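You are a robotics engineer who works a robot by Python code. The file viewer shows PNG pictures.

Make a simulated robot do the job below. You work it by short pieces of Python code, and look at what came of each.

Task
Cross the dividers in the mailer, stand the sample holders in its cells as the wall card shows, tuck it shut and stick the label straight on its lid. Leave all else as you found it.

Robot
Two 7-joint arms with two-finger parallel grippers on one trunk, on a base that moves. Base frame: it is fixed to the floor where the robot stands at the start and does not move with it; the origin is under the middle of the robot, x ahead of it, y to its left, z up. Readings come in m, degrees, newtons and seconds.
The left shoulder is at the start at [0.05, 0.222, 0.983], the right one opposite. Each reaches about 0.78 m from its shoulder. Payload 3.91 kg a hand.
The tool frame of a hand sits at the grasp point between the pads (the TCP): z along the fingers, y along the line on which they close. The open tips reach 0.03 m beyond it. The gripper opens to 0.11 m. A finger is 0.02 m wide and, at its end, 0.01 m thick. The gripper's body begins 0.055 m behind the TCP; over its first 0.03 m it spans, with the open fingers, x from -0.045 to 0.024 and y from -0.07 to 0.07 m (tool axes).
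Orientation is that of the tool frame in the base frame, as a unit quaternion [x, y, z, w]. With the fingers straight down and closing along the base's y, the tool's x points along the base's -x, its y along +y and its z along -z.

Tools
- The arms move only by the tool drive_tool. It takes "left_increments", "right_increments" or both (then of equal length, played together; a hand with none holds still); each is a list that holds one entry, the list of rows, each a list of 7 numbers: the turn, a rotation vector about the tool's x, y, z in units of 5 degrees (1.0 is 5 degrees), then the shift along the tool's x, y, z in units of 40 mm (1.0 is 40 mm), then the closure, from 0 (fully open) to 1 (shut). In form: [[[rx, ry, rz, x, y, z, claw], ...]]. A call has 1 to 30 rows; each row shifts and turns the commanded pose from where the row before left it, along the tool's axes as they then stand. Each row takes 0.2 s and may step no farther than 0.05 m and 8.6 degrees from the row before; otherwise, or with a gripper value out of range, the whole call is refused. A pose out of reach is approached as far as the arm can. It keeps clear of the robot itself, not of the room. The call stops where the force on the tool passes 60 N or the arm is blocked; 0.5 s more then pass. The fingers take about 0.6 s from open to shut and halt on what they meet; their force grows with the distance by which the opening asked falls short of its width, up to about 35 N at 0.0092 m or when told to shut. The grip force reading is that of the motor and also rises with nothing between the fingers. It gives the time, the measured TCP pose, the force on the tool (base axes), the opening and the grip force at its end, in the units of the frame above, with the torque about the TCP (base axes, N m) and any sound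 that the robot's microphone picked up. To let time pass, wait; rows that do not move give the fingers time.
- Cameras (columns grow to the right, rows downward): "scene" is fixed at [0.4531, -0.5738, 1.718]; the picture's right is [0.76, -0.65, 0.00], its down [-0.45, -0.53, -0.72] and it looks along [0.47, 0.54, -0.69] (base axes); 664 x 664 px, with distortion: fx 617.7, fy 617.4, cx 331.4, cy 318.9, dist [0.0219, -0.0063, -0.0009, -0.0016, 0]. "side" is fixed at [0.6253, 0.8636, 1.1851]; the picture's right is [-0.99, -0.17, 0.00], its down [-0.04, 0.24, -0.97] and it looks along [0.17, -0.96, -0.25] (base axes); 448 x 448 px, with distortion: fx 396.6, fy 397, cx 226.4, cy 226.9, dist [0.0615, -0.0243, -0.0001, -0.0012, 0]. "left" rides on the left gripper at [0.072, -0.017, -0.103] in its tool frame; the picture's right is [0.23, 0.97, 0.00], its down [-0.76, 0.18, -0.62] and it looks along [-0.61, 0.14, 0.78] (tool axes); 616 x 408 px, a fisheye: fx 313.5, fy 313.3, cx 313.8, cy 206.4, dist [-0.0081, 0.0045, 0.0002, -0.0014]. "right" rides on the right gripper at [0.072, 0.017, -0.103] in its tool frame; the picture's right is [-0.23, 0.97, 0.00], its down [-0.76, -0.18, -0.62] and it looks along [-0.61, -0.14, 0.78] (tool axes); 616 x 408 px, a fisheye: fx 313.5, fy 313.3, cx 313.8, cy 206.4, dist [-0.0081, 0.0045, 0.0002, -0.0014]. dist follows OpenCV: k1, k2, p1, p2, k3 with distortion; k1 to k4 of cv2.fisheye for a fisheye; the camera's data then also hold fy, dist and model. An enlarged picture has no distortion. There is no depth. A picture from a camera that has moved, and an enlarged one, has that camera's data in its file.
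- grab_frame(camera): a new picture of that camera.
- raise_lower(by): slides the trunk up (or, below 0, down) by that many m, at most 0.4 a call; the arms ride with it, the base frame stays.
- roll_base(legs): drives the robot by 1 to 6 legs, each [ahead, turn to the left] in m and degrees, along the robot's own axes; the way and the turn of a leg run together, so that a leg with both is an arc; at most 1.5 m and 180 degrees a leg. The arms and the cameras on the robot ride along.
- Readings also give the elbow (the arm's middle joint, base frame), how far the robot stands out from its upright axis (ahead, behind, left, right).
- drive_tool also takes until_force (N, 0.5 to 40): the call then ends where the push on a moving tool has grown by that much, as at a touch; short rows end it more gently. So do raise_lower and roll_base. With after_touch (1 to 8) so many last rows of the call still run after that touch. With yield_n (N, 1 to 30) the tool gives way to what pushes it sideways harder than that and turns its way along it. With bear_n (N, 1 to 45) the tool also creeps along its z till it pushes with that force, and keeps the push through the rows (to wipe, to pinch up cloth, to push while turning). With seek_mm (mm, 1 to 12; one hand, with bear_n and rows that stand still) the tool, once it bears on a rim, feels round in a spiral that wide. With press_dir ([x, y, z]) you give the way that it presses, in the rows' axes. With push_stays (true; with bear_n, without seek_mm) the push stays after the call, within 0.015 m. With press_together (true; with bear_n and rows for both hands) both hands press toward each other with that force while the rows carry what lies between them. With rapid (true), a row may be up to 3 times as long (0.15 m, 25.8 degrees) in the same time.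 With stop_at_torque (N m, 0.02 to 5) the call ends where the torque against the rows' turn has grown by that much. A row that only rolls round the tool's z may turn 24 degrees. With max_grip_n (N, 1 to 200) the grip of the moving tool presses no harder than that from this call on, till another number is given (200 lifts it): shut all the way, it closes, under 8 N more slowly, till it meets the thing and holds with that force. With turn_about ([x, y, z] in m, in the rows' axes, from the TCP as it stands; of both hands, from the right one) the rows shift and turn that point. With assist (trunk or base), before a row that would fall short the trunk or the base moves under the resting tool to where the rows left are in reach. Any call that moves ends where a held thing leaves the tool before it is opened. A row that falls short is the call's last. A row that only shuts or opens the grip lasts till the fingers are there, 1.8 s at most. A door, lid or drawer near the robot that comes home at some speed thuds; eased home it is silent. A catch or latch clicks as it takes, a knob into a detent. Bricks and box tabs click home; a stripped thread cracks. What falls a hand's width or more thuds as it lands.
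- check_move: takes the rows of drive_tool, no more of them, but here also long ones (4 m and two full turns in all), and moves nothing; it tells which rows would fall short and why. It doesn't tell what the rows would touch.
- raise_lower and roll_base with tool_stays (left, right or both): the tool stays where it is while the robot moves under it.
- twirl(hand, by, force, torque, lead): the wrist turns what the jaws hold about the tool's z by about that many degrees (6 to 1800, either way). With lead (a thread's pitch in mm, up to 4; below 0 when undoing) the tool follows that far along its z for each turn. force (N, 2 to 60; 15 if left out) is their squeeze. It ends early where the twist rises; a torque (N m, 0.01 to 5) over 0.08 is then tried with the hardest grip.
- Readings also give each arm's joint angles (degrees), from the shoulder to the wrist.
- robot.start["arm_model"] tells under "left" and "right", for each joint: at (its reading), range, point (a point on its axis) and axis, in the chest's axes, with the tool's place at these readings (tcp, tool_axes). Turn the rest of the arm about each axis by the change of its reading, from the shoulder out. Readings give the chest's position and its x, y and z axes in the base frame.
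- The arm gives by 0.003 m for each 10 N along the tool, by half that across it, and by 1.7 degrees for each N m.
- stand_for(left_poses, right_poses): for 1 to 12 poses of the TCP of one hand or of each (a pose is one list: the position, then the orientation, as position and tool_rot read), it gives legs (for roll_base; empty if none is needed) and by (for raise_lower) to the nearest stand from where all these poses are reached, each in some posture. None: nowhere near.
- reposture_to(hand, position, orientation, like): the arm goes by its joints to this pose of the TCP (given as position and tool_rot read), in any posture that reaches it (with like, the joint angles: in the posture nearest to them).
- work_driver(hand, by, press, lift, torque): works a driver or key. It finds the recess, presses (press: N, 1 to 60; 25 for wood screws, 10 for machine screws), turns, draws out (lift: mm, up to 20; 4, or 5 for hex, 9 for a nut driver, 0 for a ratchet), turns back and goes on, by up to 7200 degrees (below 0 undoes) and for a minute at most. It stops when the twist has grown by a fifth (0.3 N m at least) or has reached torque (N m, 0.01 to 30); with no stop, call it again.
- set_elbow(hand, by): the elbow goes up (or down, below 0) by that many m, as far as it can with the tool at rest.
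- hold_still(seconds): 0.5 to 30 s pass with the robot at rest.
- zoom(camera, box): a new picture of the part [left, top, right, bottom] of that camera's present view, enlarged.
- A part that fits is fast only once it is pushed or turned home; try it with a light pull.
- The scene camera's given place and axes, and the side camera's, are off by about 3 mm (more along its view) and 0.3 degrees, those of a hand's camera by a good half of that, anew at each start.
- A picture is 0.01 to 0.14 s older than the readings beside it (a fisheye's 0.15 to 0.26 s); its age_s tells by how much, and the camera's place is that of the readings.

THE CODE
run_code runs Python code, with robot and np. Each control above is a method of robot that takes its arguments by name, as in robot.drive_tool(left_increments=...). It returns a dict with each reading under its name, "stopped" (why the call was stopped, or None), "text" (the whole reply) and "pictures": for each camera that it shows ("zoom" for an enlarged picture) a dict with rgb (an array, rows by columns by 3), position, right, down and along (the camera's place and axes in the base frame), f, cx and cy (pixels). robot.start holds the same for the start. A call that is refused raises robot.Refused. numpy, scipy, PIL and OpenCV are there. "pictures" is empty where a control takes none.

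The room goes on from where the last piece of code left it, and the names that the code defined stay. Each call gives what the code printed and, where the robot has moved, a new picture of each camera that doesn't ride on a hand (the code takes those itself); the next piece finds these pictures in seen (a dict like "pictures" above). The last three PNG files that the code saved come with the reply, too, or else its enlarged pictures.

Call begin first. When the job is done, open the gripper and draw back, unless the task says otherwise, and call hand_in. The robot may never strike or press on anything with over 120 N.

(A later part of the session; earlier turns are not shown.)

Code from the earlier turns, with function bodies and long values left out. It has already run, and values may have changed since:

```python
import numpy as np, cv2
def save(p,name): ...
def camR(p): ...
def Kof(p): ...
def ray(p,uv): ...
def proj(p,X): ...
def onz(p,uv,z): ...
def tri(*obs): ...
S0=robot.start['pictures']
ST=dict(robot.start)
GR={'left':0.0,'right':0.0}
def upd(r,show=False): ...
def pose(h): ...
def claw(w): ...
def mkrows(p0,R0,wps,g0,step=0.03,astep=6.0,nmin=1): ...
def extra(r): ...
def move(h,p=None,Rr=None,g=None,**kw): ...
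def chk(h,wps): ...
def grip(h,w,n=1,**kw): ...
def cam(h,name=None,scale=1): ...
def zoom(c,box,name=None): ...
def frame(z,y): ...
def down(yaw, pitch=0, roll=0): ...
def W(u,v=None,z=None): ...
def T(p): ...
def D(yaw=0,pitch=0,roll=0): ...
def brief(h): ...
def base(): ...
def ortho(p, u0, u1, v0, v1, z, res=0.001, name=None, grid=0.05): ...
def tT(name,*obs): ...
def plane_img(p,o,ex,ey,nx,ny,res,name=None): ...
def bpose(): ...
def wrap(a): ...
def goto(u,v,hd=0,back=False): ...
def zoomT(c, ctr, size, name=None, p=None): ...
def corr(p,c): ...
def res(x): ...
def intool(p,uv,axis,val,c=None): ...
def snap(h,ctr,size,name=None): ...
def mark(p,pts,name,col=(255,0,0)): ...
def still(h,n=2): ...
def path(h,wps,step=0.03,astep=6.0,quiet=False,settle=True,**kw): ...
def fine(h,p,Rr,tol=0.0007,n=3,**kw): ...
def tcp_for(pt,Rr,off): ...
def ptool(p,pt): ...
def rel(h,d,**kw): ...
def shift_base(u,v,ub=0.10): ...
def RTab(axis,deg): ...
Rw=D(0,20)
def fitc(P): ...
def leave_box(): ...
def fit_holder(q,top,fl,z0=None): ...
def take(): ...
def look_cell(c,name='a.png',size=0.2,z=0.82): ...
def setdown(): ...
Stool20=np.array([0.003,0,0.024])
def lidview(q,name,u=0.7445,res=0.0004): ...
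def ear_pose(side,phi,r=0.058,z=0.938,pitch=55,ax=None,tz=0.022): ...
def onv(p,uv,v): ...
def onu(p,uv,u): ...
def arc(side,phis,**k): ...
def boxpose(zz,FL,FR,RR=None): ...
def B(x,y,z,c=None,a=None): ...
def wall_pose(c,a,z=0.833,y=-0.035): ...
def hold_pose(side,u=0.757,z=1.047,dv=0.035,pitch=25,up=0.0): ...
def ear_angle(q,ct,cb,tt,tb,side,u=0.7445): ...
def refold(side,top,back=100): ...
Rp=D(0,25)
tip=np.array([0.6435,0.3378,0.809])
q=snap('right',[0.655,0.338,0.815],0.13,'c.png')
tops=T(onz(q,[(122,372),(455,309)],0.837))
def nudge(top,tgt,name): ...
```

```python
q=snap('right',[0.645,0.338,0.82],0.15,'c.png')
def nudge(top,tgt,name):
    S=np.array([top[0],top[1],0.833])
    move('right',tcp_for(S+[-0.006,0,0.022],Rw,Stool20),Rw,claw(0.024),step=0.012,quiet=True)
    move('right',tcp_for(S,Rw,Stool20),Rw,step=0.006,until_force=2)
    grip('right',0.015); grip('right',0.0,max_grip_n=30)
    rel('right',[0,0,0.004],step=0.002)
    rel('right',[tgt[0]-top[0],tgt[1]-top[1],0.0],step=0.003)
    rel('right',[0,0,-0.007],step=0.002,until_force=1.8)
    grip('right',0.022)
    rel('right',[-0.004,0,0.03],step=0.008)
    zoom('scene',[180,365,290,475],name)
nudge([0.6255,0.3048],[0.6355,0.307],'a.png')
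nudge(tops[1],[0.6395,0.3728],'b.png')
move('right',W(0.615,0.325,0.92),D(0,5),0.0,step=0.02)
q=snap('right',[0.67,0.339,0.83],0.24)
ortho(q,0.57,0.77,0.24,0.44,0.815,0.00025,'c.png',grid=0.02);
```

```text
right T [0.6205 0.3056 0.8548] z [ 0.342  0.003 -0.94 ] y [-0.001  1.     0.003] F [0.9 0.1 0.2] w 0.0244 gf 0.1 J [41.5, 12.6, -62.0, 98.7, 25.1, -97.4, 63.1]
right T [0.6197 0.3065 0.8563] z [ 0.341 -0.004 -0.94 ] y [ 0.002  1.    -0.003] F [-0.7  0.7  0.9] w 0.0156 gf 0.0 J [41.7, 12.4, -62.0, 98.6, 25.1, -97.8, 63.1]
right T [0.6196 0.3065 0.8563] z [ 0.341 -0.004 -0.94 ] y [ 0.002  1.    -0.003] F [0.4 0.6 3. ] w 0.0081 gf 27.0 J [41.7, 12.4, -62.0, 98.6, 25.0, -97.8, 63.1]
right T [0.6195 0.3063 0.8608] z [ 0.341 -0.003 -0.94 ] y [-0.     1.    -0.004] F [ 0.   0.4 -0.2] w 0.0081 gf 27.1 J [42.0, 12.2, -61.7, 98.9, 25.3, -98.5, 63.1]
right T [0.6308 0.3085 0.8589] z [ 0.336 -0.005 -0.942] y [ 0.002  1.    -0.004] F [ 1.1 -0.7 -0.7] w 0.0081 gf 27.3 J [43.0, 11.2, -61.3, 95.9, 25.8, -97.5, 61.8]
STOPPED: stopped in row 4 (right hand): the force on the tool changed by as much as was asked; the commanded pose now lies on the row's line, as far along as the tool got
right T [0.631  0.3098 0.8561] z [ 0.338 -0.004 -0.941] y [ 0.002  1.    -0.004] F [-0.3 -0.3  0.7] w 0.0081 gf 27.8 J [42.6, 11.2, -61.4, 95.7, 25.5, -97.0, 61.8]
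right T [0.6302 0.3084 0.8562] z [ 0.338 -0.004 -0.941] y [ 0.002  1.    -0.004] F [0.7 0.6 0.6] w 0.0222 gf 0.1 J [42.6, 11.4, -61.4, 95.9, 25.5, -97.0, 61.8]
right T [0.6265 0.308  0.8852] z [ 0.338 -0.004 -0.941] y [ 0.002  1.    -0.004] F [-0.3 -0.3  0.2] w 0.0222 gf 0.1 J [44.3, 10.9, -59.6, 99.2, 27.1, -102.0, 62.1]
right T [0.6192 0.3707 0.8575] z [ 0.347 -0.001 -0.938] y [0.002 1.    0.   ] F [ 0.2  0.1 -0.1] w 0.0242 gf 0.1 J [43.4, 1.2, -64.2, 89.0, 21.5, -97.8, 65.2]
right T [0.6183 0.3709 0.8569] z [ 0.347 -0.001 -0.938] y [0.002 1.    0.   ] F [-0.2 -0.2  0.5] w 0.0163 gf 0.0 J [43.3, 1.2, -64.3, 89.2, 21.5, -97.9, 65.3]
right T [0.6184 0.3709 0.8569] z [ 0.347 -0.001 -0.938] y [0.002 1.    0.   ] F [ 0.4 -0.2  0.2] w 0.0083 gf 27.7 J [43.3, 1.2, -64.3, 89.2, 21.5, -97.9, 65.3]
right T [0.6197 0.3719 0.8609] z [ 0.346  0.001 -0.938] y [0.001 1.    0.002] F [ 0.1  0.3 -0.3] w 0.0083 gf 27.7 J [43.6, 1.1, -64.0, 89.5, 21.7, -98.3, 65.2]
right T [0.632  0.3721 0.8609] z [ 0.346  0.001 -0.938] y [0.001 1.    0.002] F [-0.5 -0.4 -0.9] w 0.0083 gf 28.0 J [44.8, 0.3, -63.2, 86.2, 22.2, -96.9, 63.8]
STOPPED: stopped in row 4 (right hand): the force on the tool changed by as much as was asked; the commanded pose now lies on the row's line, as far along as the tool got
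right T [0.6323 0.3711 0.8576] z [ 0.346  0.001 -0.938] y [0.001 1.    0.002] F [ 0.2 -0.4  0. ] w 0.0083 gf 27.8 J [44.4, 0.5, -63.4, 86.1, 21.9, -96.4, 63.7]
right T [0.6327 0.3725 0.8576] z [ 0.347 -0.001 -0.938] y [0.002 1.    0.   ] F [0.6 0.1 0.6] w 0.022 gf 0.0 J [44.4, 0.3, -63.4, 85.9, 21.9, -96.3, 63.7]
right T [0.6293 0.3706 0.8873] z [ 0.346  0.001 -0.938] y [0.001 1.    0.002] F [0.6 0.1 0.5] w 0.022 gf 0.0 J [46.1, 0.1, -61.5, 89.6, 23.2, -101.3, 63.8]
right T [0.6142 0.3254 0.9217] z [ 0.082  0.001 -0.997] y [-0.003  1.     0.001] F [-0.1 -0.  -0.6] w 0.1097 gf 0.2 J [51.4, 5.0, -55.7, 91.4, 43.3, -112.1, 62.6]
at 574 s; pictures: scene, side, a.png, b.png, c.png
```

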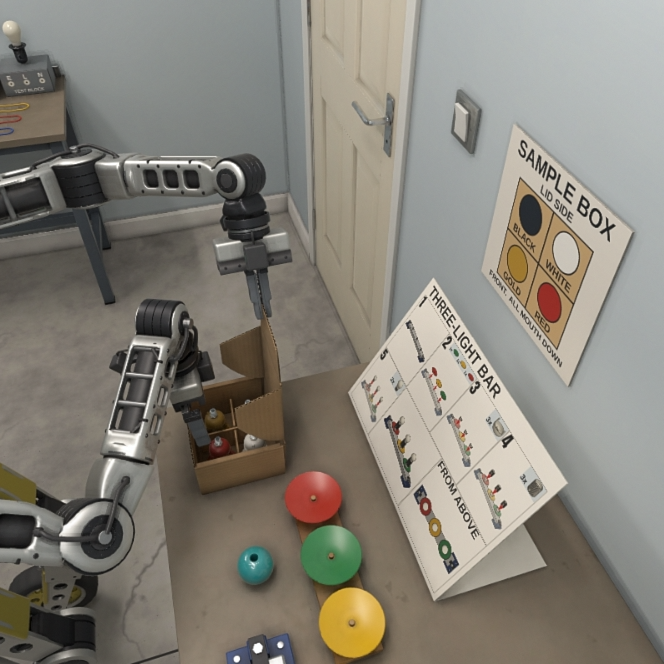

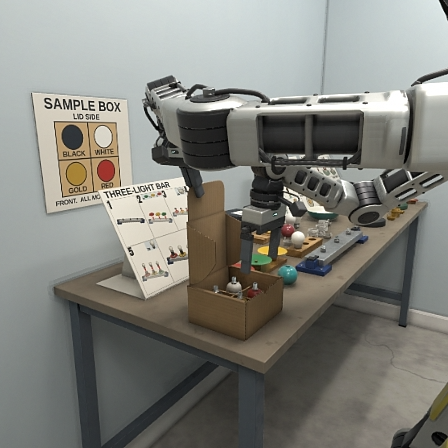

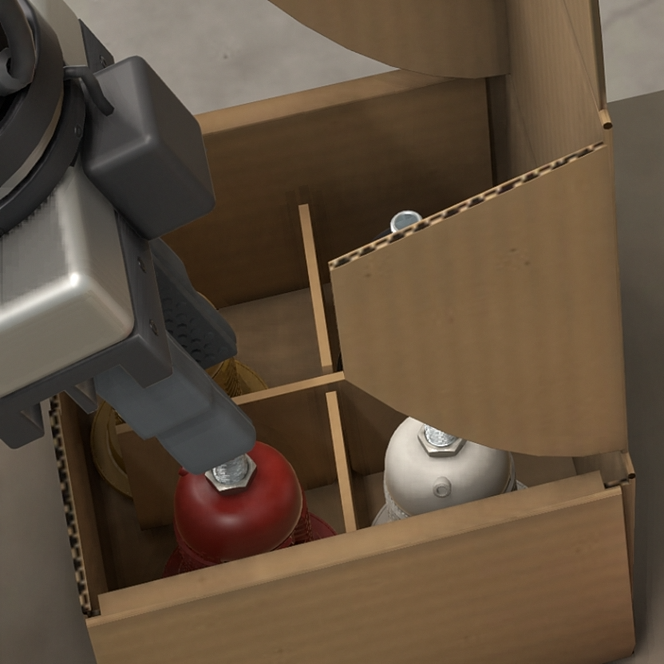

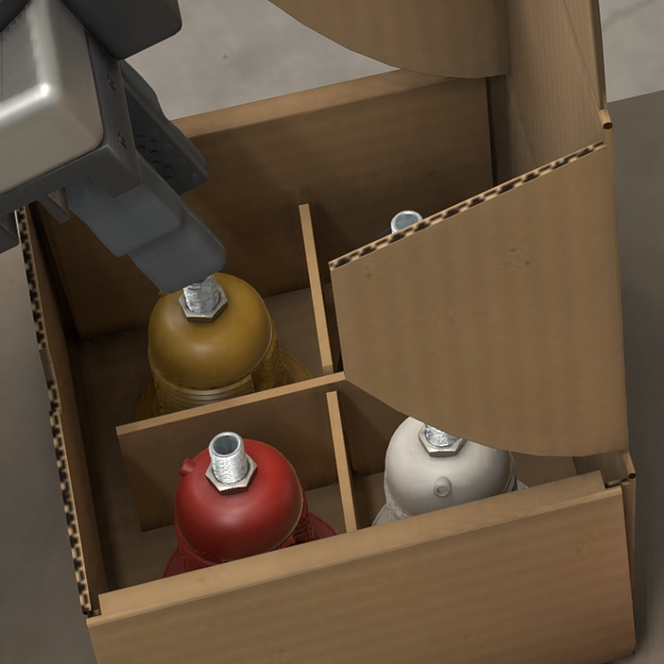

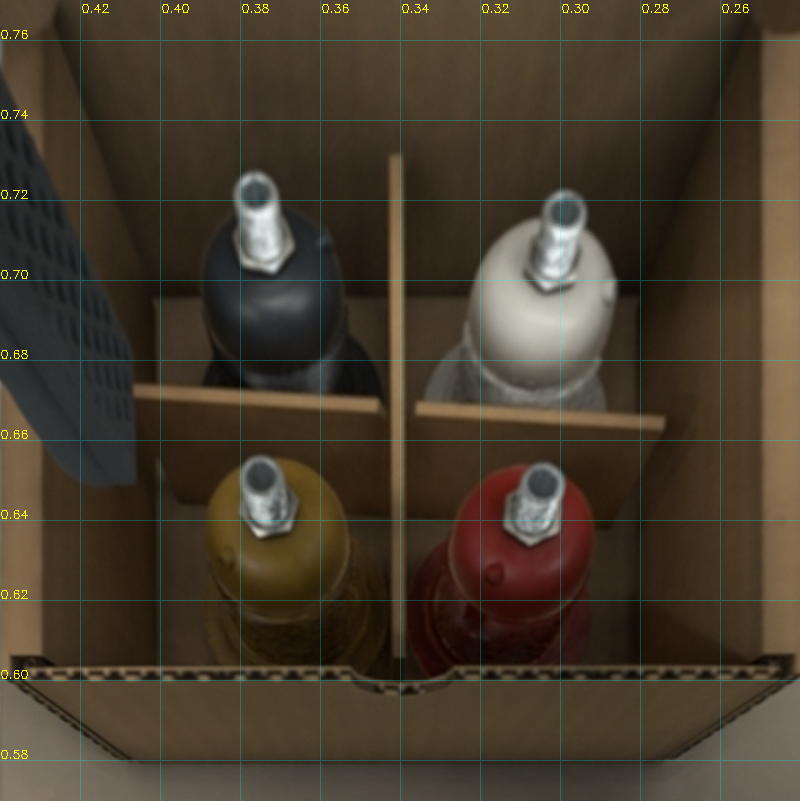

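```python
path('right',[(W(0.57,0.24,0.98),D(0,20)),(W(0.55,0.08,1.0),D(0,25))])
still('left'); brief('left')
P0,R0=pose('left'); TAX=np.array([T(P0)[0],0.34,0.987])
def tuck_pose(phi,dz=0.0,du=0.0):
    Q=RTab([0,1,0],-phi)
    return W(TAX+[du,0,dz])+Q.apply(P0-W(TAX)),Q*R0
print(T(tuck_pose(90)[0]),T(tuck_pose(90)[1].apply([0,0,1])))
chk('left',[tuck_pose(p) for p in range(10,111,10)]);
```

```text
right T [0.5502 0.0821 1.0006] z [ 0.423  0.001 -0.906] y [0.    1.    0.001] F [-0.3 -0.3  0.1] w 0.1097 gf 0.1 J [62.9, 70.1, -63.4, 139.5, 62.0, -87.1, 65.8]
left T [0.7484 0.382  1.065 ] z [ 0.003 -0.423 -0.906] y [ 1.    -0.     0.003] F [-0.1 -0.4  0.3] w 0.0024 gf 35.2 J [87.7, 20.1, -73.5, 61.0, 99.3, -86.1, -48.9]
[0.6704 0.382  0.987 ] [ 0.9062 -0.4229  0.0029]
every row is in reach
at 577 s; pictures: scene, side
```

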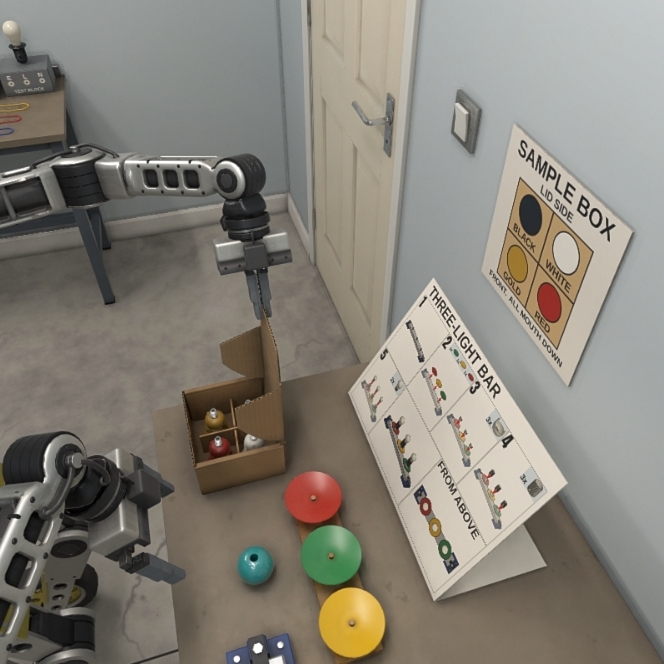

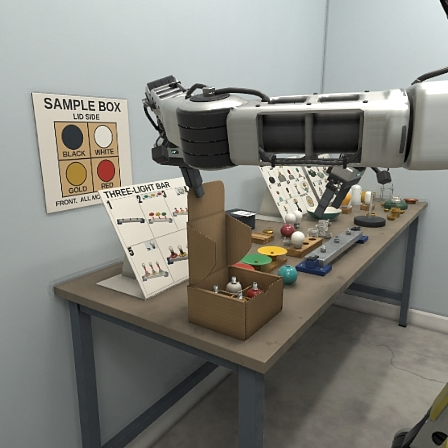

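```python
def seq(h,frm,wps,step=0.02,astep=5,tail=2,**kw):
    rows=mkrows(frm[0],frm[1],wps,GR[h],step,astep)+[[0,0,0,0,0,0,GR[h]]]*tail
    r=upd(robot.drive_tool(**{h+'_increments':[rows]},**kw)); e=extra(r)
    if e: print('  >',e)
    return r
TS={'phi':0,'dz':0.0,'cur':tuck_pose(0)}
def tuck_to(target,stepd=10):
    while abs(TS['phi']-target)>1e-6:
        TS['phi']+=float(np.clip(target-TS['phi'],-stepd,stepd))
        nx=tuck_pose(TS['phi'],TS['dz']); r=seq('left',TS['cur'],[nx]); TS['cur']=nx
        F=T(ST['left_wrist_force']); err=T(pose('left')[0]-nx[0])
        print(TS['phi'],'F',F.round(1),'tq',T(ST['left_torque']).round(2),'err mm',(err*1000).round(1),'dz',round(TS['dz']*1000,1),'elbow',T(ST['left_elbow']).round(2))
        if r['stopped'] or np.linalg.norm(F)>20: break
        if F[2]>3: TS['dz']+=min(0.002,(F[2]-1)/6000)
        elif F[2]<-0.8: TS['dz']-=0.001
tuck_to(60)
zoom('scene',[140,280,360,500],'b.png'); zoom('side',[130,130,330,345],'c.png');
```

```text
10.0 F [ 0.3 -0.2  1. ] tq [0.18 0.08 0.05] err mm [-2.3  1.4 -0.2] dz 0.0 elbow [0.51 0.66 1.17]
20.0 F [-0.1  0.2 -0.3] tq [0.06 0.17 0.01] err mm [-1.7  2.2  0.3] dz 0.0 elbow [0.49 0.69 1.16]
30.0 F [-0.3  0.2 -0.8] tq [0.01 0.19 0.01] err mm [-1.3  3.1  0.8] dz 0.0 elbow [0.48 0.71 1.15]
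40.0 F [0.2 0.2 0.7] tq [ 0.04  0.22 -0.04] err mm [-0.3  0.5 -0.5] dz 0.0 elbow [0.47 0.72 1.14]
50.0 F [-0.4 -0.3  0.5] tq [-0.02  0.2  -0.06] err mm [0.  0.7 2. ] dz 0.0 elbow [0.46 0.73 1.13]
60.0 F [ 0.  -1.  -0.1] tq [ 0.07  0.19 -0.02] err mm [-2.4  1.4 -0.8] dz 0.0 elbow [0.44 0.74 1.1 ]
at 583 s; pictures: scene, side, b.png, c.png
```

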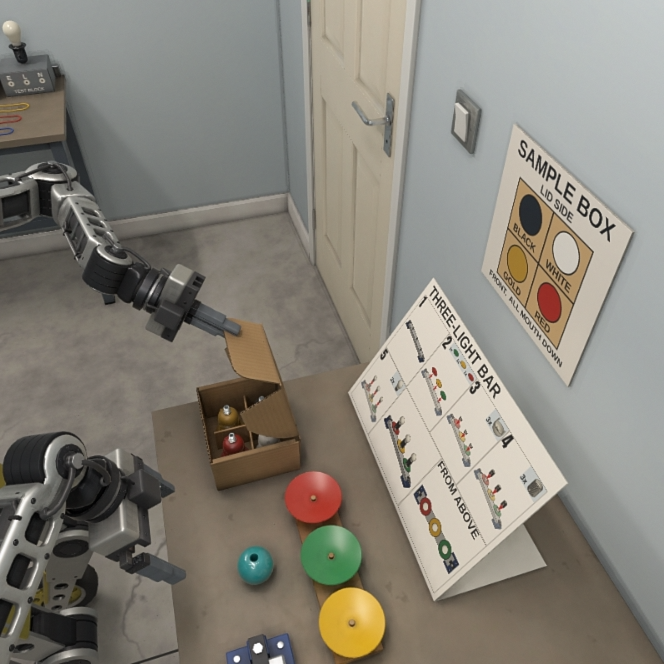

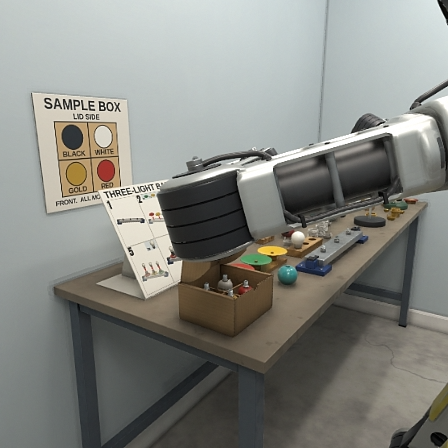

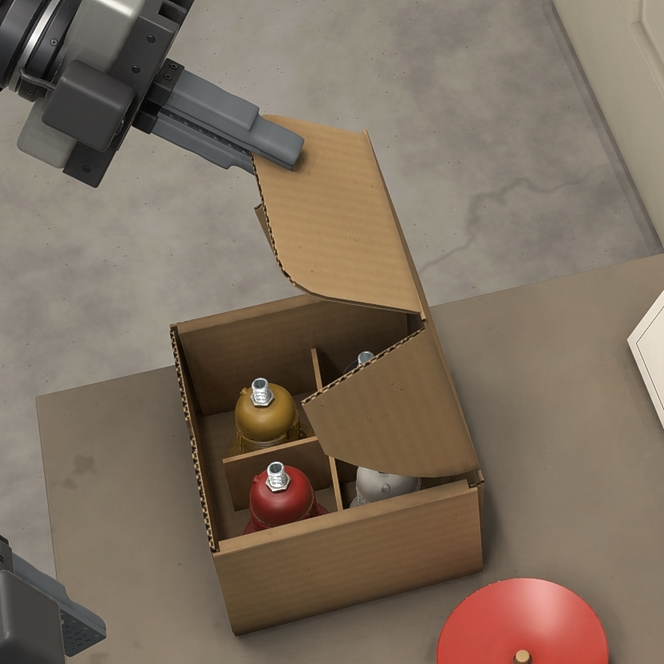

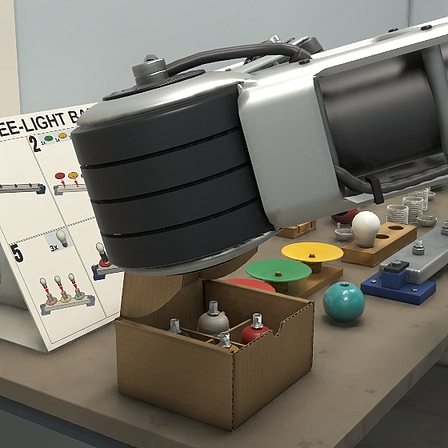

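```python
zz=zoom('scene',[140,280,360,500]); bc,ba=boxpose(zz,(171,325),(213,553))
print('disc',T(onz(S0['scene'],[(313,497),(314,472),(300,475)],0.793)))
def side_pose(c,a,z=0.831,x=-0.033,up=0):
    Rr=D(a,40); return tcp_for(B(x,-0.0795,z,c,a),Rr,[0,0,0.03+up]),Rr
wp=[(W(0.56,0.18,0.95),D(0,35),claw(0.026)),side_pose(bc,ba,up=0.05)]
chk('right',wp+[side_pose(bc,ba),side_pose([0.672,0.339],0)])
path('right',wp)
q=snap('right',B(-0.033,-0.0795,0.84),0.12,'a.png'); mark(q,[B(x,-0.0795,0.847) for x in(-0.07,-0.05,-0.033,0)],'a.png')
```

```text
FL [0.6211 0.4233 0.848 ] FR [0.6211 0.2571 0.848 ] w 0.1662 yaw 0.0 centre [0.6936 0.3402 0.848 ]
disc [[0.772  0.1812 0.793 ]
 [0.7863 0.2265 0.793 ]
 [0.7618 0.2277 0.793 ]]
every row is in reach
right T [0.6096 0.2604 0.8896] z [ 0.643 -0.004 -0.766] y [-0.     1.    -0.005] F [ 0.4 -0.2  0.8] w 0.0263 gf 0.1 J [55.2, 28.7, -83.7, 118.4, 18.1, -91.5, 84.3]
at 586 s; pictures: scene, side, a.png
```

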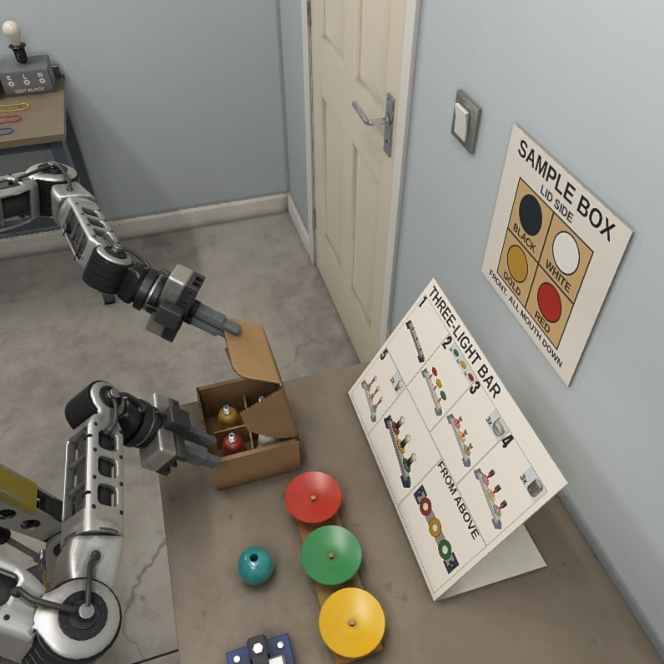

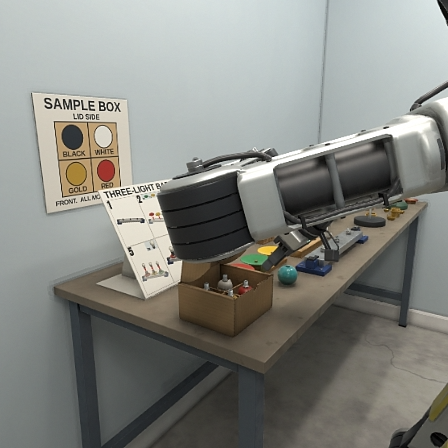

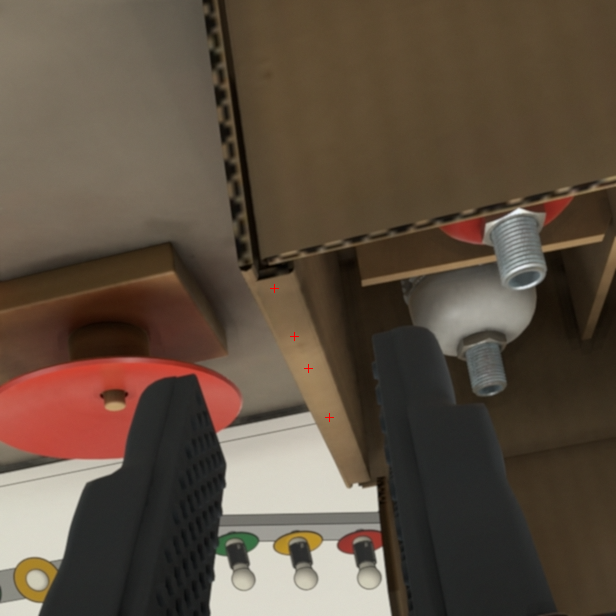

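```python
move('right',*side_pose(bc,ba),step=0.008,until_force=3)
grip('right',0.014); grip('right',0.0,max_grip_n=25)
rel('right',[-0.021,0,0],step=0.003)
brief('left')
tuck_to(90)
zoom('scene',[140,280,360,500],'b.png'); zoom('side',[130,130,330,345],'c.png');
brief('right')
```

```text
right T [0.6412 0.2596 0.8556] z [ 0.647  0.001 -0.763] y [0.001 1.    0.003] F [ 0.6 -0.4 -0.4] w 0.0263 gf 0.2 J [53.4, 27.8, -84.1, 109.1, 16.1, -82.7, 82.6]
right T [0.6412 0.2597 0.8555] z [ 0.645  0.005 -0.765] y [0.    1.    0.006] F [-0.4 -0.8  0.6] w 0.0143 gf 0.1 J [53.4, 27.8, -84.1, 109.1, 16.1, -82.6, 82.6]
right T [0.6411 0.2596 0.8557] z [ 0.647  0.    -0.763] y [0.    1.    0.001] F [0.9 0.6 0.3] w 0.0085 gf 23.4 J [53.4, 27.8, -84.1, 109.2, 16.1, -82.8, 82.5]
right T [0.6189 0.2585 0.8558] z [ 0.642 -0.    -0.767] y [0.003 1.    0.002] F [ 1.   0.3 -0.7] w 0.0085 gf 24.0 J [51.9, 28.4, -84.5, 112.9, 14.6, -85.7, 84.1]
left T [0.6787 0.3828 1.0257] z [ 0.782 -0.429 -0.452] y [0.5   0.001 0.866] F [-0.4 -0.7  0.6] w 0.0024 gf 35.0 J [69.8, 44.8, -81.0, 122.6, 21.2, -54.9, -11.4]
70.0 F [ 0.5  0.4 -0.7] tq [ 0.03  0.24 -0.06] err mm [-0.6  0.9 -0.5] dz 0.0 elbow [0.43 0.74 1.07]
80.0 F [-1.4 -0.6  0.7] tq [ 0.01  0.14 -0.11] err mm [-0.7  1.9 -0.8] dz 0.0 elbow [0.42 0.74 1.04]
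90.0 F [-1.2  0.5  0.3] tq [-0.01  0.15 -0.06] err mm [-0.6  1.3 -0.8] dz 0.0 elbow [0.4  0.73 1.02]
right T [0.6197 0.2592 0.8558] z [ 0.642 -0.    -0.767] y [0.003 1.    0.002] F [ 0.3  0.3 -0.7] w 0.0085 gf 23.5 J [52.0, 28.5, -84.6, 113.0, 14.7, -85.7, 84.0]
at 594 s; pictures: scene, side, b.png, c.png
```

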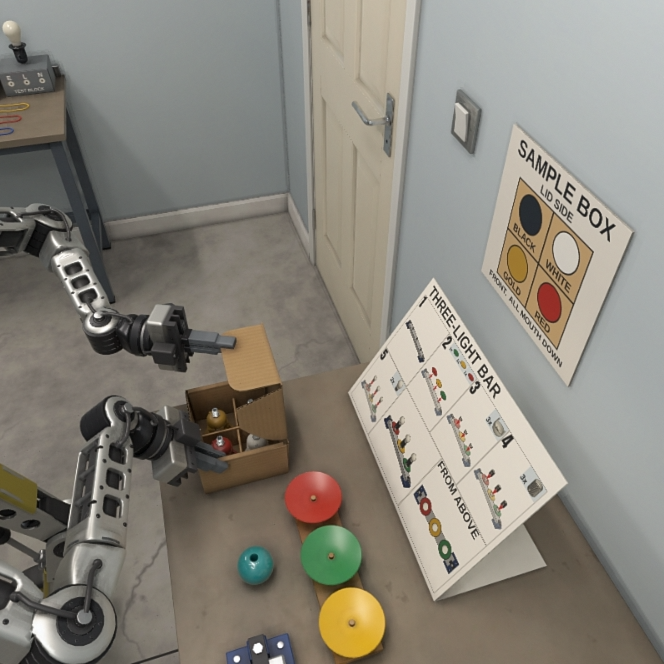

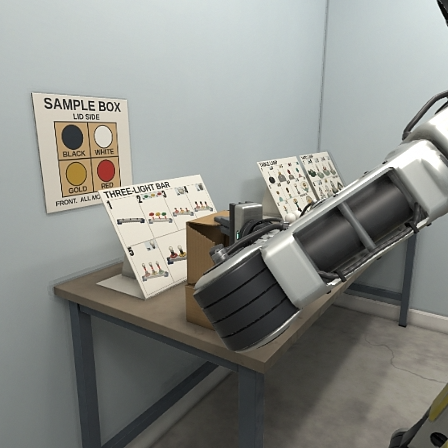

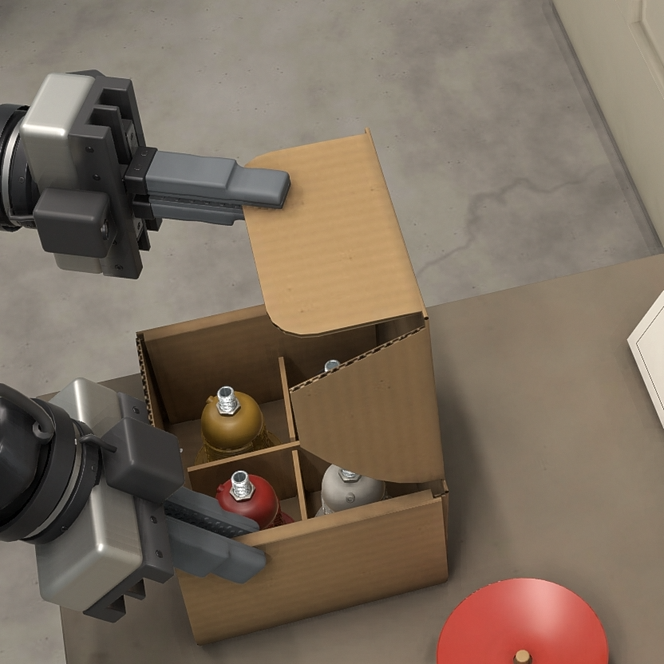

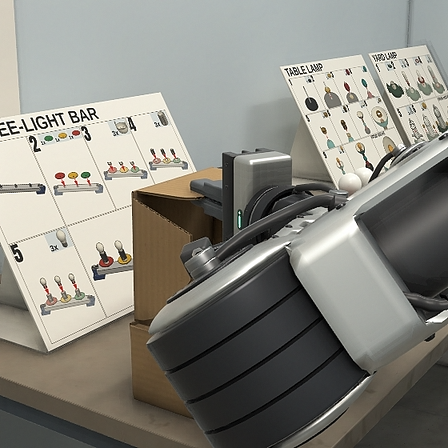

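```python
tuck_to(105,7.5)
zoom('scene',[140,280,360,500],'a.png')
tuck_to(70,9)
grip('left',0.04)
zoom('scene',[140,280,360,500],'b.png')
P,Rt=pose('left'); move('left',P-Rt.apply([0,0,0.06]),Rt,step=0.012)
zz=zoom('scene',[140,280,360,500],'c.png');
```

```text
97.5 F [ 0.2  0.8 -0.4] tq [ 0.13  0.11 -0.04] err mm [-1.1  1.4 -0.5] dz 0.0 elbow [0.4  0.73 1.  ]
105.0 F [-0.8  0.4  0.4] tq [ 0.12  0.14 -0.24] err mm [-1.2  2.4 -0.7] dz 0.0 elbow [0.39 0.72 0.99]
96.0 F [-0.1  0.9  0.1] tq [ 0.08  0.14 -0.02] err mm [-0.5  1.7 -1.5] dz 0.0 elbow [0.39 0.73 1.  ]
87.0 F [0.1 0.9 0.4] tq [-0.03  0.04  0.01] err mm [-0.7  1.5 -0.9] dz 0.0 elbow [0.4  0.73 1.02]
78.0 F [-0.9  0.3  1.2] tq [-0.   -0.02  0.03] err mm [-2.6  0.1 -0.6] dz 0.0 elbow [0.41 0.74 1.04]
70.0 F [0.2 1.8 1.1] tq [-0.07 -0.06  0.  ] err mm [ 0.7  2.3 -0.9] dz 0.0 elbow [0.43 0.74 1.07]
left T [0.6757 0.3841 1.0126] z [ 0.852 -0.425 -0.306] y [0.339 0.001 0.941] F [ 0.   0.  -0.6] w 0.0403 gf 0.1 J [60.6, 44.8, -80.1, 123.9, 0.8, -53.6, -7.8]
left T [0.6221 0.408  1.0311] z [ 0.852 -0.425 -0.306] y [0.339 0.001 0.941] F [ 0.2 -0.5  0.6] w 0.0403 gf 0.2 J [59.0, 53.0, -78.9, 137.1, 0.9, -58.5, -7.4]
at 602 s; pictures: scene, side, a.png, b.png, c.png
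```

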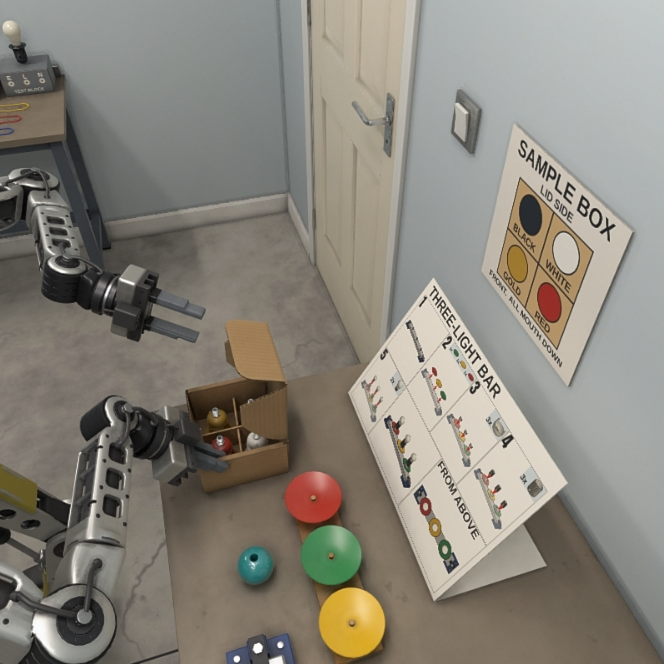

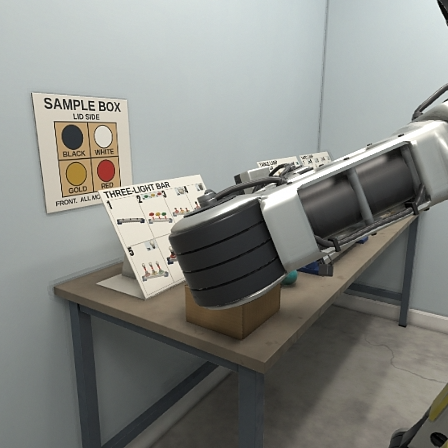

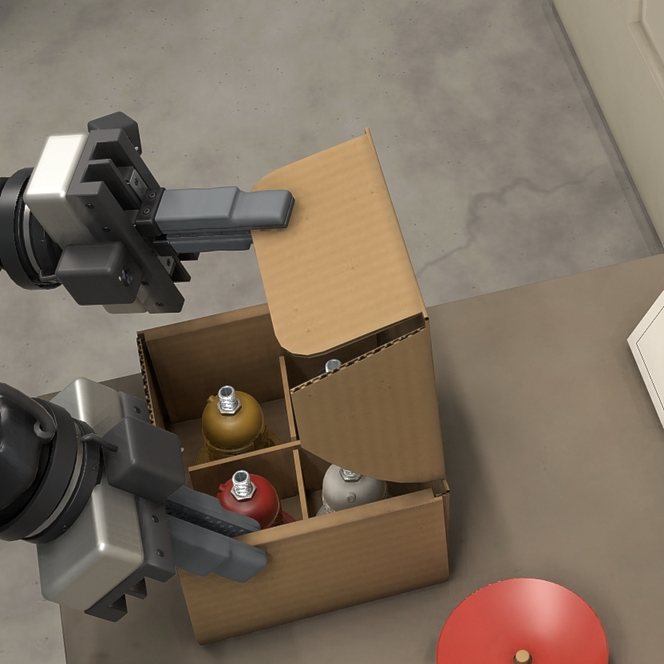

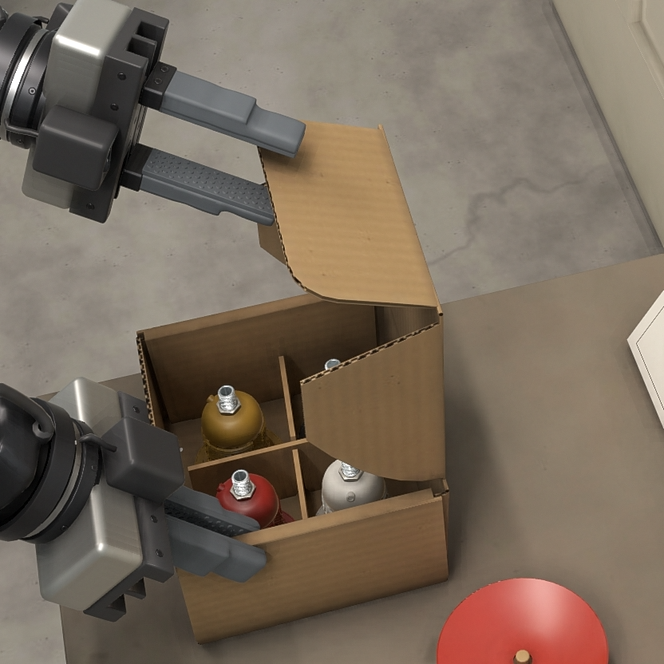

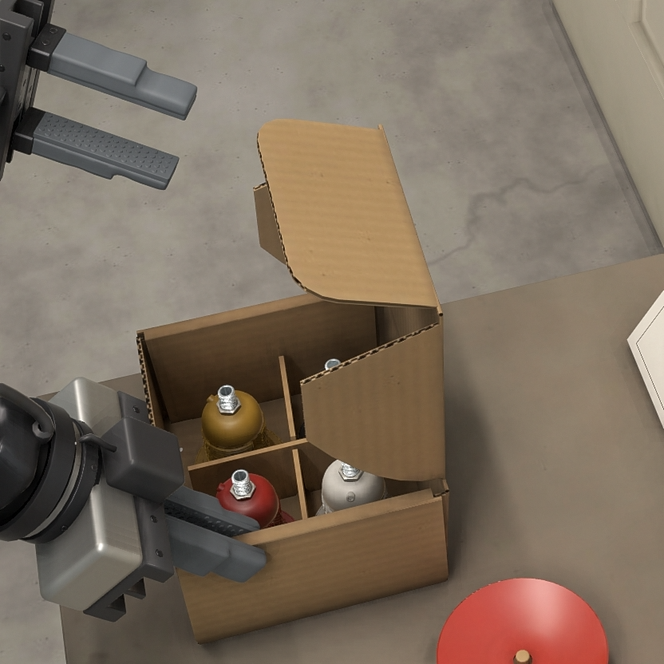

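```python
HG=np.array([0.746,0.3395,0.848])
RL=D(0,4)
def lidC(al,s,H=None,off=0.0015):
    H=HG if H is None else H; a=np.radians(al)
    return H+s*np.array([-np.cos(a),0,np.sin(a)])+off*np.array([np.sin(a),0,np.cos(a)])
def lid_pose(al,s,off=0.0015,Rr=None):
    Rr=RL if Rr is None else Rr
    return tcp_for(lidC(al,s,off=off),Rr,[0.0075,0,0.029]),Rr
wp=[(W(0.62,0.45,1.09),D(-30,40),1.0),(W(0.66,0.39,1.10),D(0,8)),(W(0.778,0.3395,1.07),RL),lid_pose(100,0.125)]
chk('left',wp+[lid_pose(66,0.115),lid_pose(38,0.075),lid_pose(0,0.07)]);
```

```text
every row is in reach
at 602 s; pictures: scene, side
```

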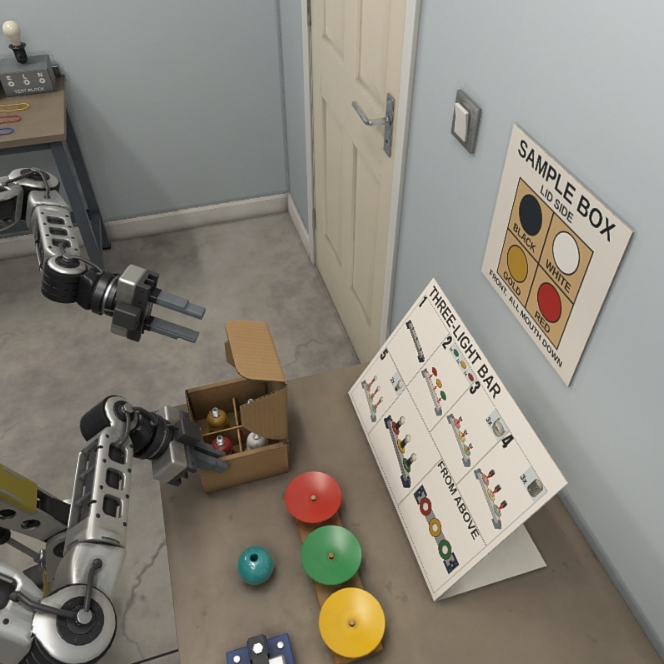

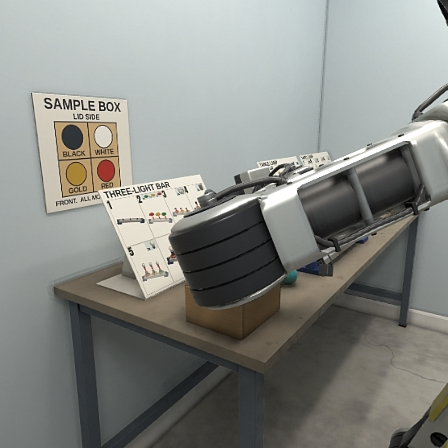

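```python
path('left',wp[:3])
move('left',*lid_pose(100,0.125),step=0.01,until_force=2.5)
path('left',[lid_pose(a,s) for a,s in((92,0.124),(86,0.122),(80,0.12),(74,0.118),(68,0.115))],step=0.006,until_force=5)
print(T(ST['left_elbow']))
zoom('scene',[140,280,360,500],'a.png'); zoom('side',[160,185,300,345],'b.png');
q=snap('right',[0.70,0.33,0.88],0.2,'c.png')
```

```text
left T [0.7785 0.3402 1.0691] z [ 0.069  0.005 -0.998] y [-0.005  1.     0.004] F [-0.9 -0.7  0.6] w 0.0 gf 26.2 J [95.7, -7.4, -78.2, 27.8, 80.4, -97.0, 35.2]
left T [0.7751 0.3409 1.0016] z [ 0.067 -0.006 -0.998] y [ 0.003  1.    -0.006] F [-0.1  0.2 -0.2] w 0.0 gf 26.9 J [87.7, -3.6, -78.8, 35.9, 77.3, -91.5, 38.7]
left T [0.7126 0.3393 0.9836] z [ 0.073  0.003 -0.997] y [0.003 1.    0.003] F [2.1 0.4 0.2] w 0.0 gf 26.0 J [85.0, 8.8, -82.0, 66.9, 79.0, -92.6, 57.2]
[0.5299 0.5715 1.1528]
at 615 s; pictures: scene, side, a.png, b.png, c.png
```

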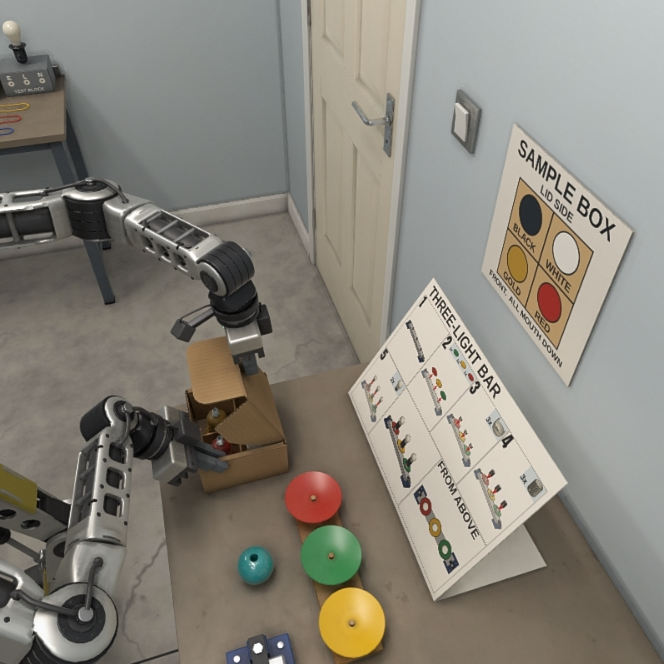

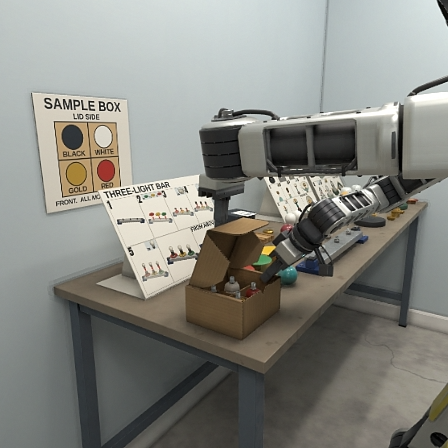

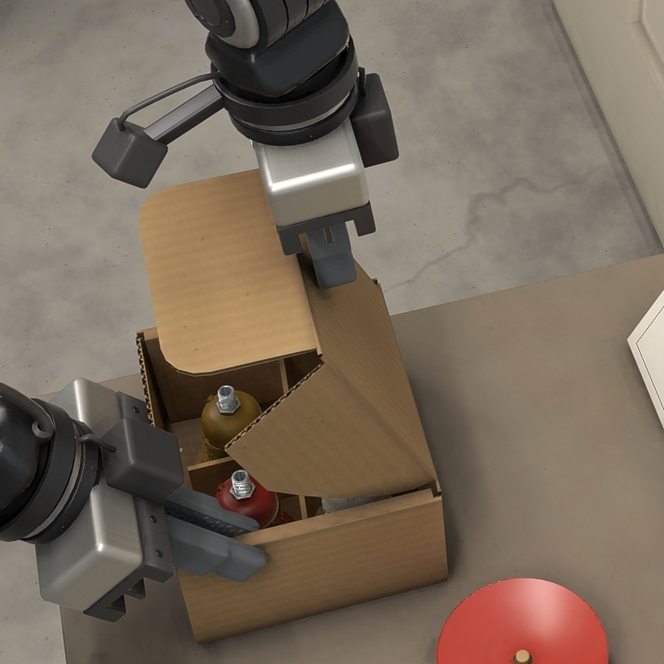

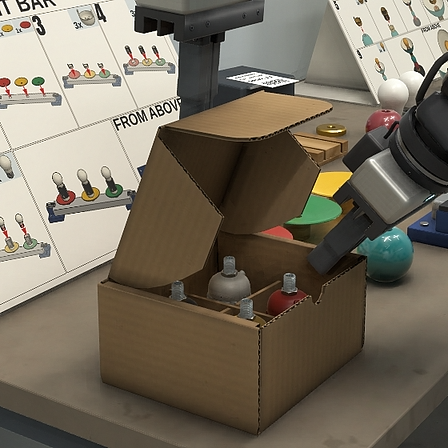

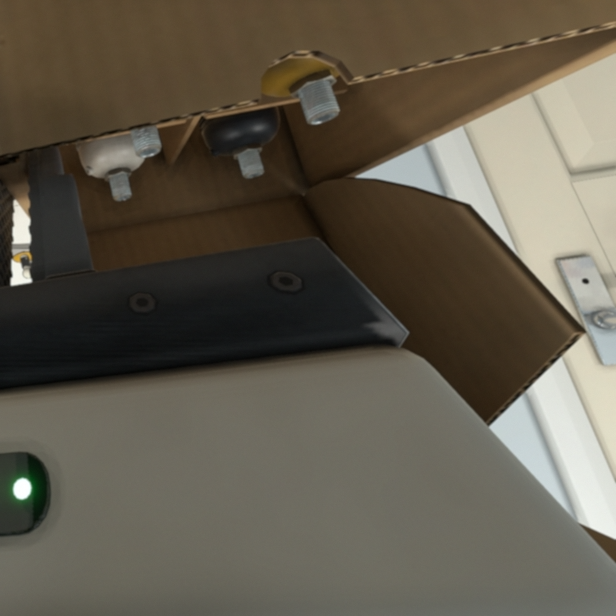

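```python
grip('right',0.02)
P,Rt=pose('right'); move('right',P-Rt.apply([0,0,0.035]),Rt,step=0.01)
rel('right',[-0.06,-0.01,0.0],step=0.015)
zz=zoom('scene',[140,280,360,500],'c.png')
HG=np.array([0.7435,0.3395,0.848])
path('left',[lid_pose(a,s) for a,s in((64,0.11),(58,0.102),(52,0.094))],step=0.004,until_force=5)
zz=zoom('scene',[140,280,360,500],'a.png'); zoom('side',[160,185,300,345],'b.png');
```

```text
right T [0.621  0.2605 0.8563] z [ 0.645  0.003 -0.764] y [0.001 1.    0.005] F [-0.2 -0.1  0.6] w 0.0196 gf 0.0 J [52.8, 28.5, -85.6, 112.9, 14.7, -85.3, 84.9]
right T [0.5966 0.2578 0.8821] z [ 0.645  0.002 -0.764] y [-0.     1.     0.002] F [ 0.1  0.7 -0.5] w 0.0196 gf 0.0 J [53.2, 29.5, -84.3, 120.3, 15.9, -91.8, 85.5]
right T [0.5351 0.2518 0.8831] z [ 0.645  0.    -0.764] y [0.003 1.    0.003] F [ 0.5 -0.2  0.9] w 0.0196 gf 0.0 J [49.5, 31.1, -88.4, 131.0, 10.3, -99.8, 90.5]
left T [0.6909 0.3375 0.9538] z [ 0.069 -0.006 -0.998] y [-0.005  1.    -0.006] F [ 1.1 -0.5  0. ] w 0.0 gf 26.7 J [82.3, 11.5, -84.5, 73.7, 78.2, -89.5, 62.1]
at 621 s; pictures: scene, side, c.png, a.png, b.png
```

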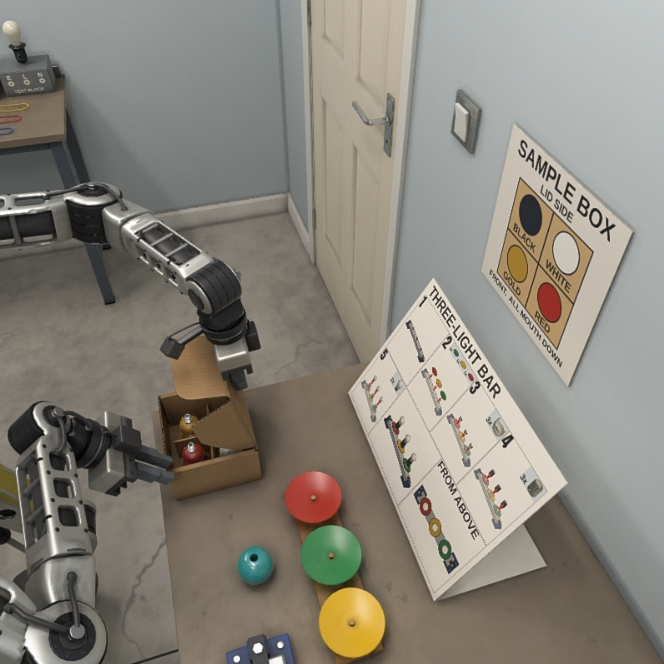

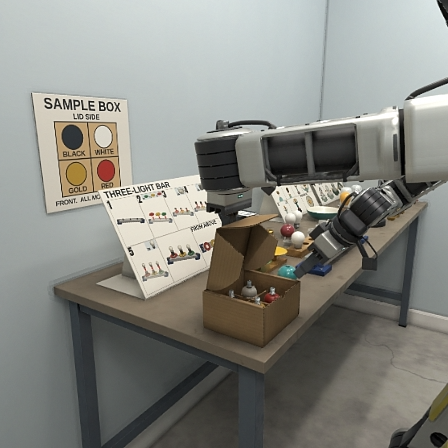

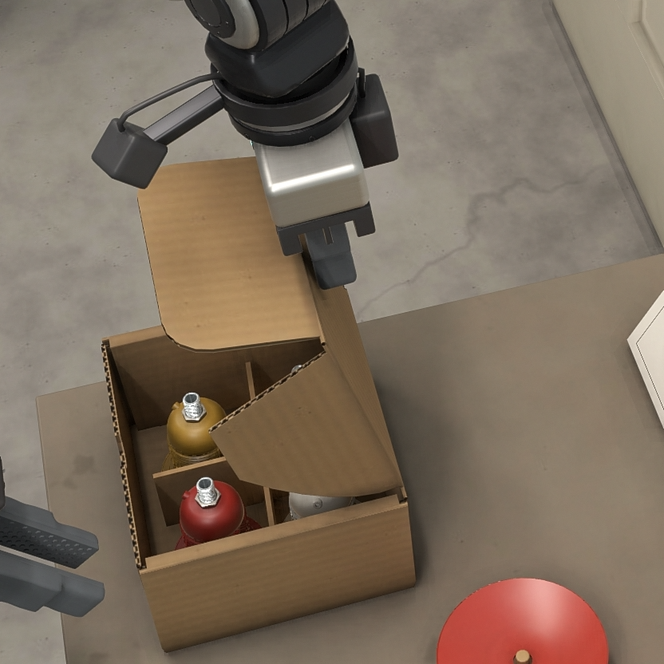

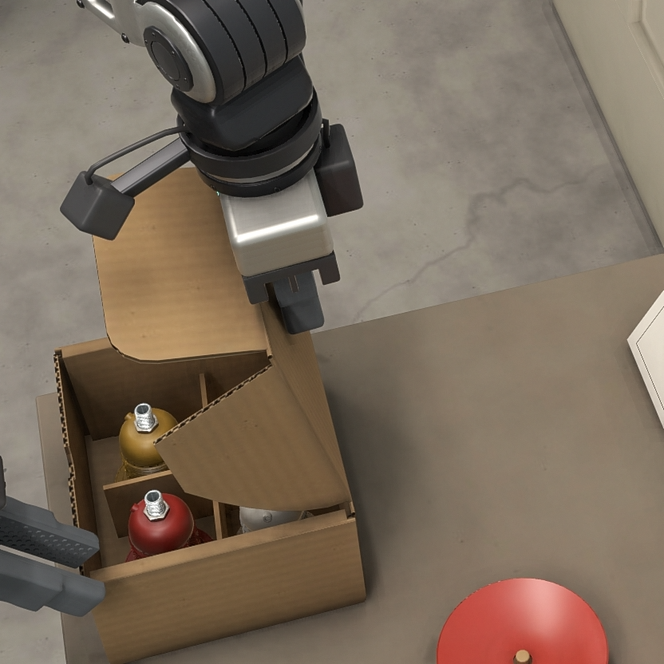

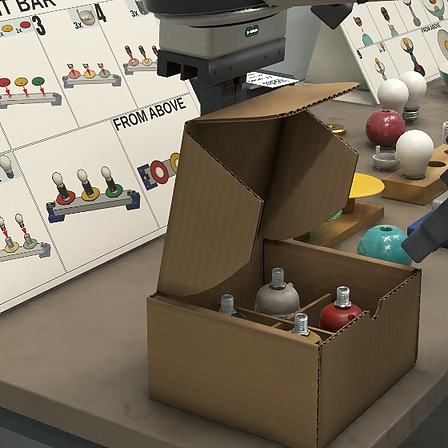

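```python
a_=T(onz(zz,(55,352),0.848)); b_=T(onz(zz,(354,513),0.848)); c_=T(onz(zz,(366,600),0.763)); d_=T(onz(zz,(113,660),0.763)); print(a_,b_,c_,d_)
RB=D(0,60)
def stop_pose(u,z=0.818,v=0.3395): return tcp_for([u,v,z],RB,[-0.008,0,0.03]),RB
P,Rt=pose('right')
wp=[(P+W(-0.035,0,0.0),Rt),stop_pose(0.525,0.85,0.30)+(claw(0.08),),stop_pose(0.535)]
chk('right',wp+[stop_pose(0.60)]);
```

```text
[0.5522 0.4223 0.848 ] [0.6994 0.2603 0.848 ] [0.6989 0.2581 0.763 ] [0.5535 0.2613 0.763 ]
every row is in reach
at 621 s; pictures: scene, side
```

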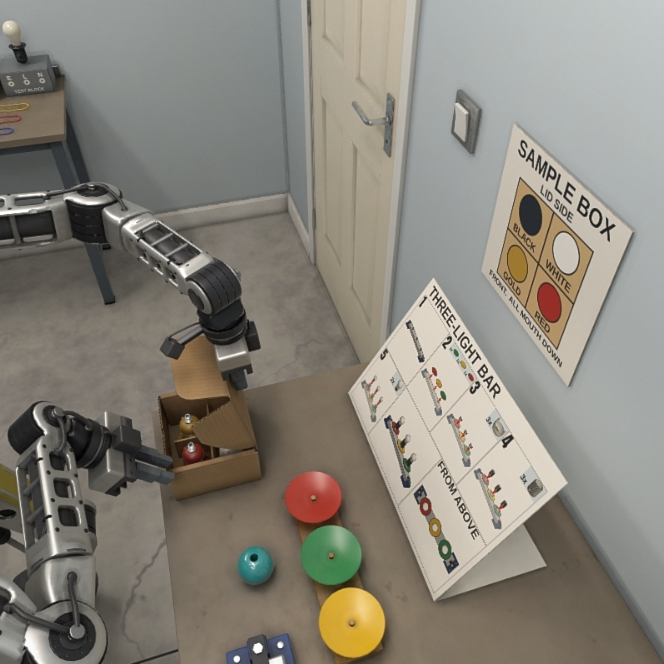

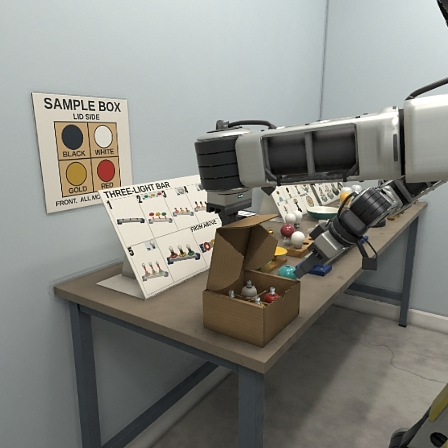

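```python
path('right',wp,step=0.015)
print(T(ST['right_elbow']))
move('right',*stop_pose(0.575),step=0.005,until_force=6)
brief('left')
zoom('scene',[120,300,340,520],'c.png'); zoom('side',[160,185,310,355],'b.png');
```

```text
right T [0.507  0.3372 0.8255] z [ 0.865  0.    -0.503] y [0.003 1.    0.005] F [-0.7  0.  -0.1] w 0.0797 gf 0.1 J [41.7, 11.2, -106.9, 110.6, -21.4, -104.2, 102.4]
[0.4235 0.062  0.9538]
right T [0.5429 0.3409 0.8268] z [ 0.865  0.003 -0.502] y [-0.004  1.    -0.001] F [-3.8  0.2 -0.2] w 0.0797 gf 0.2 J [43.9, 11.9, -103.4, 107.4, -18.6, -98.8, 100.6]
left T [0.6911 0.3375 0.9543] z [ 0.071 -0.005 -0.997] y [-0.005  1.    -0.005] F [ 1.6 -0.1  1.1] w 0.0 gf 26.8 J [82.3, 11.5, -84.5, 73.7, 78.1, -89.5, 62.1]
at 626 s; pictures: scene, side, c.png, b.png
```

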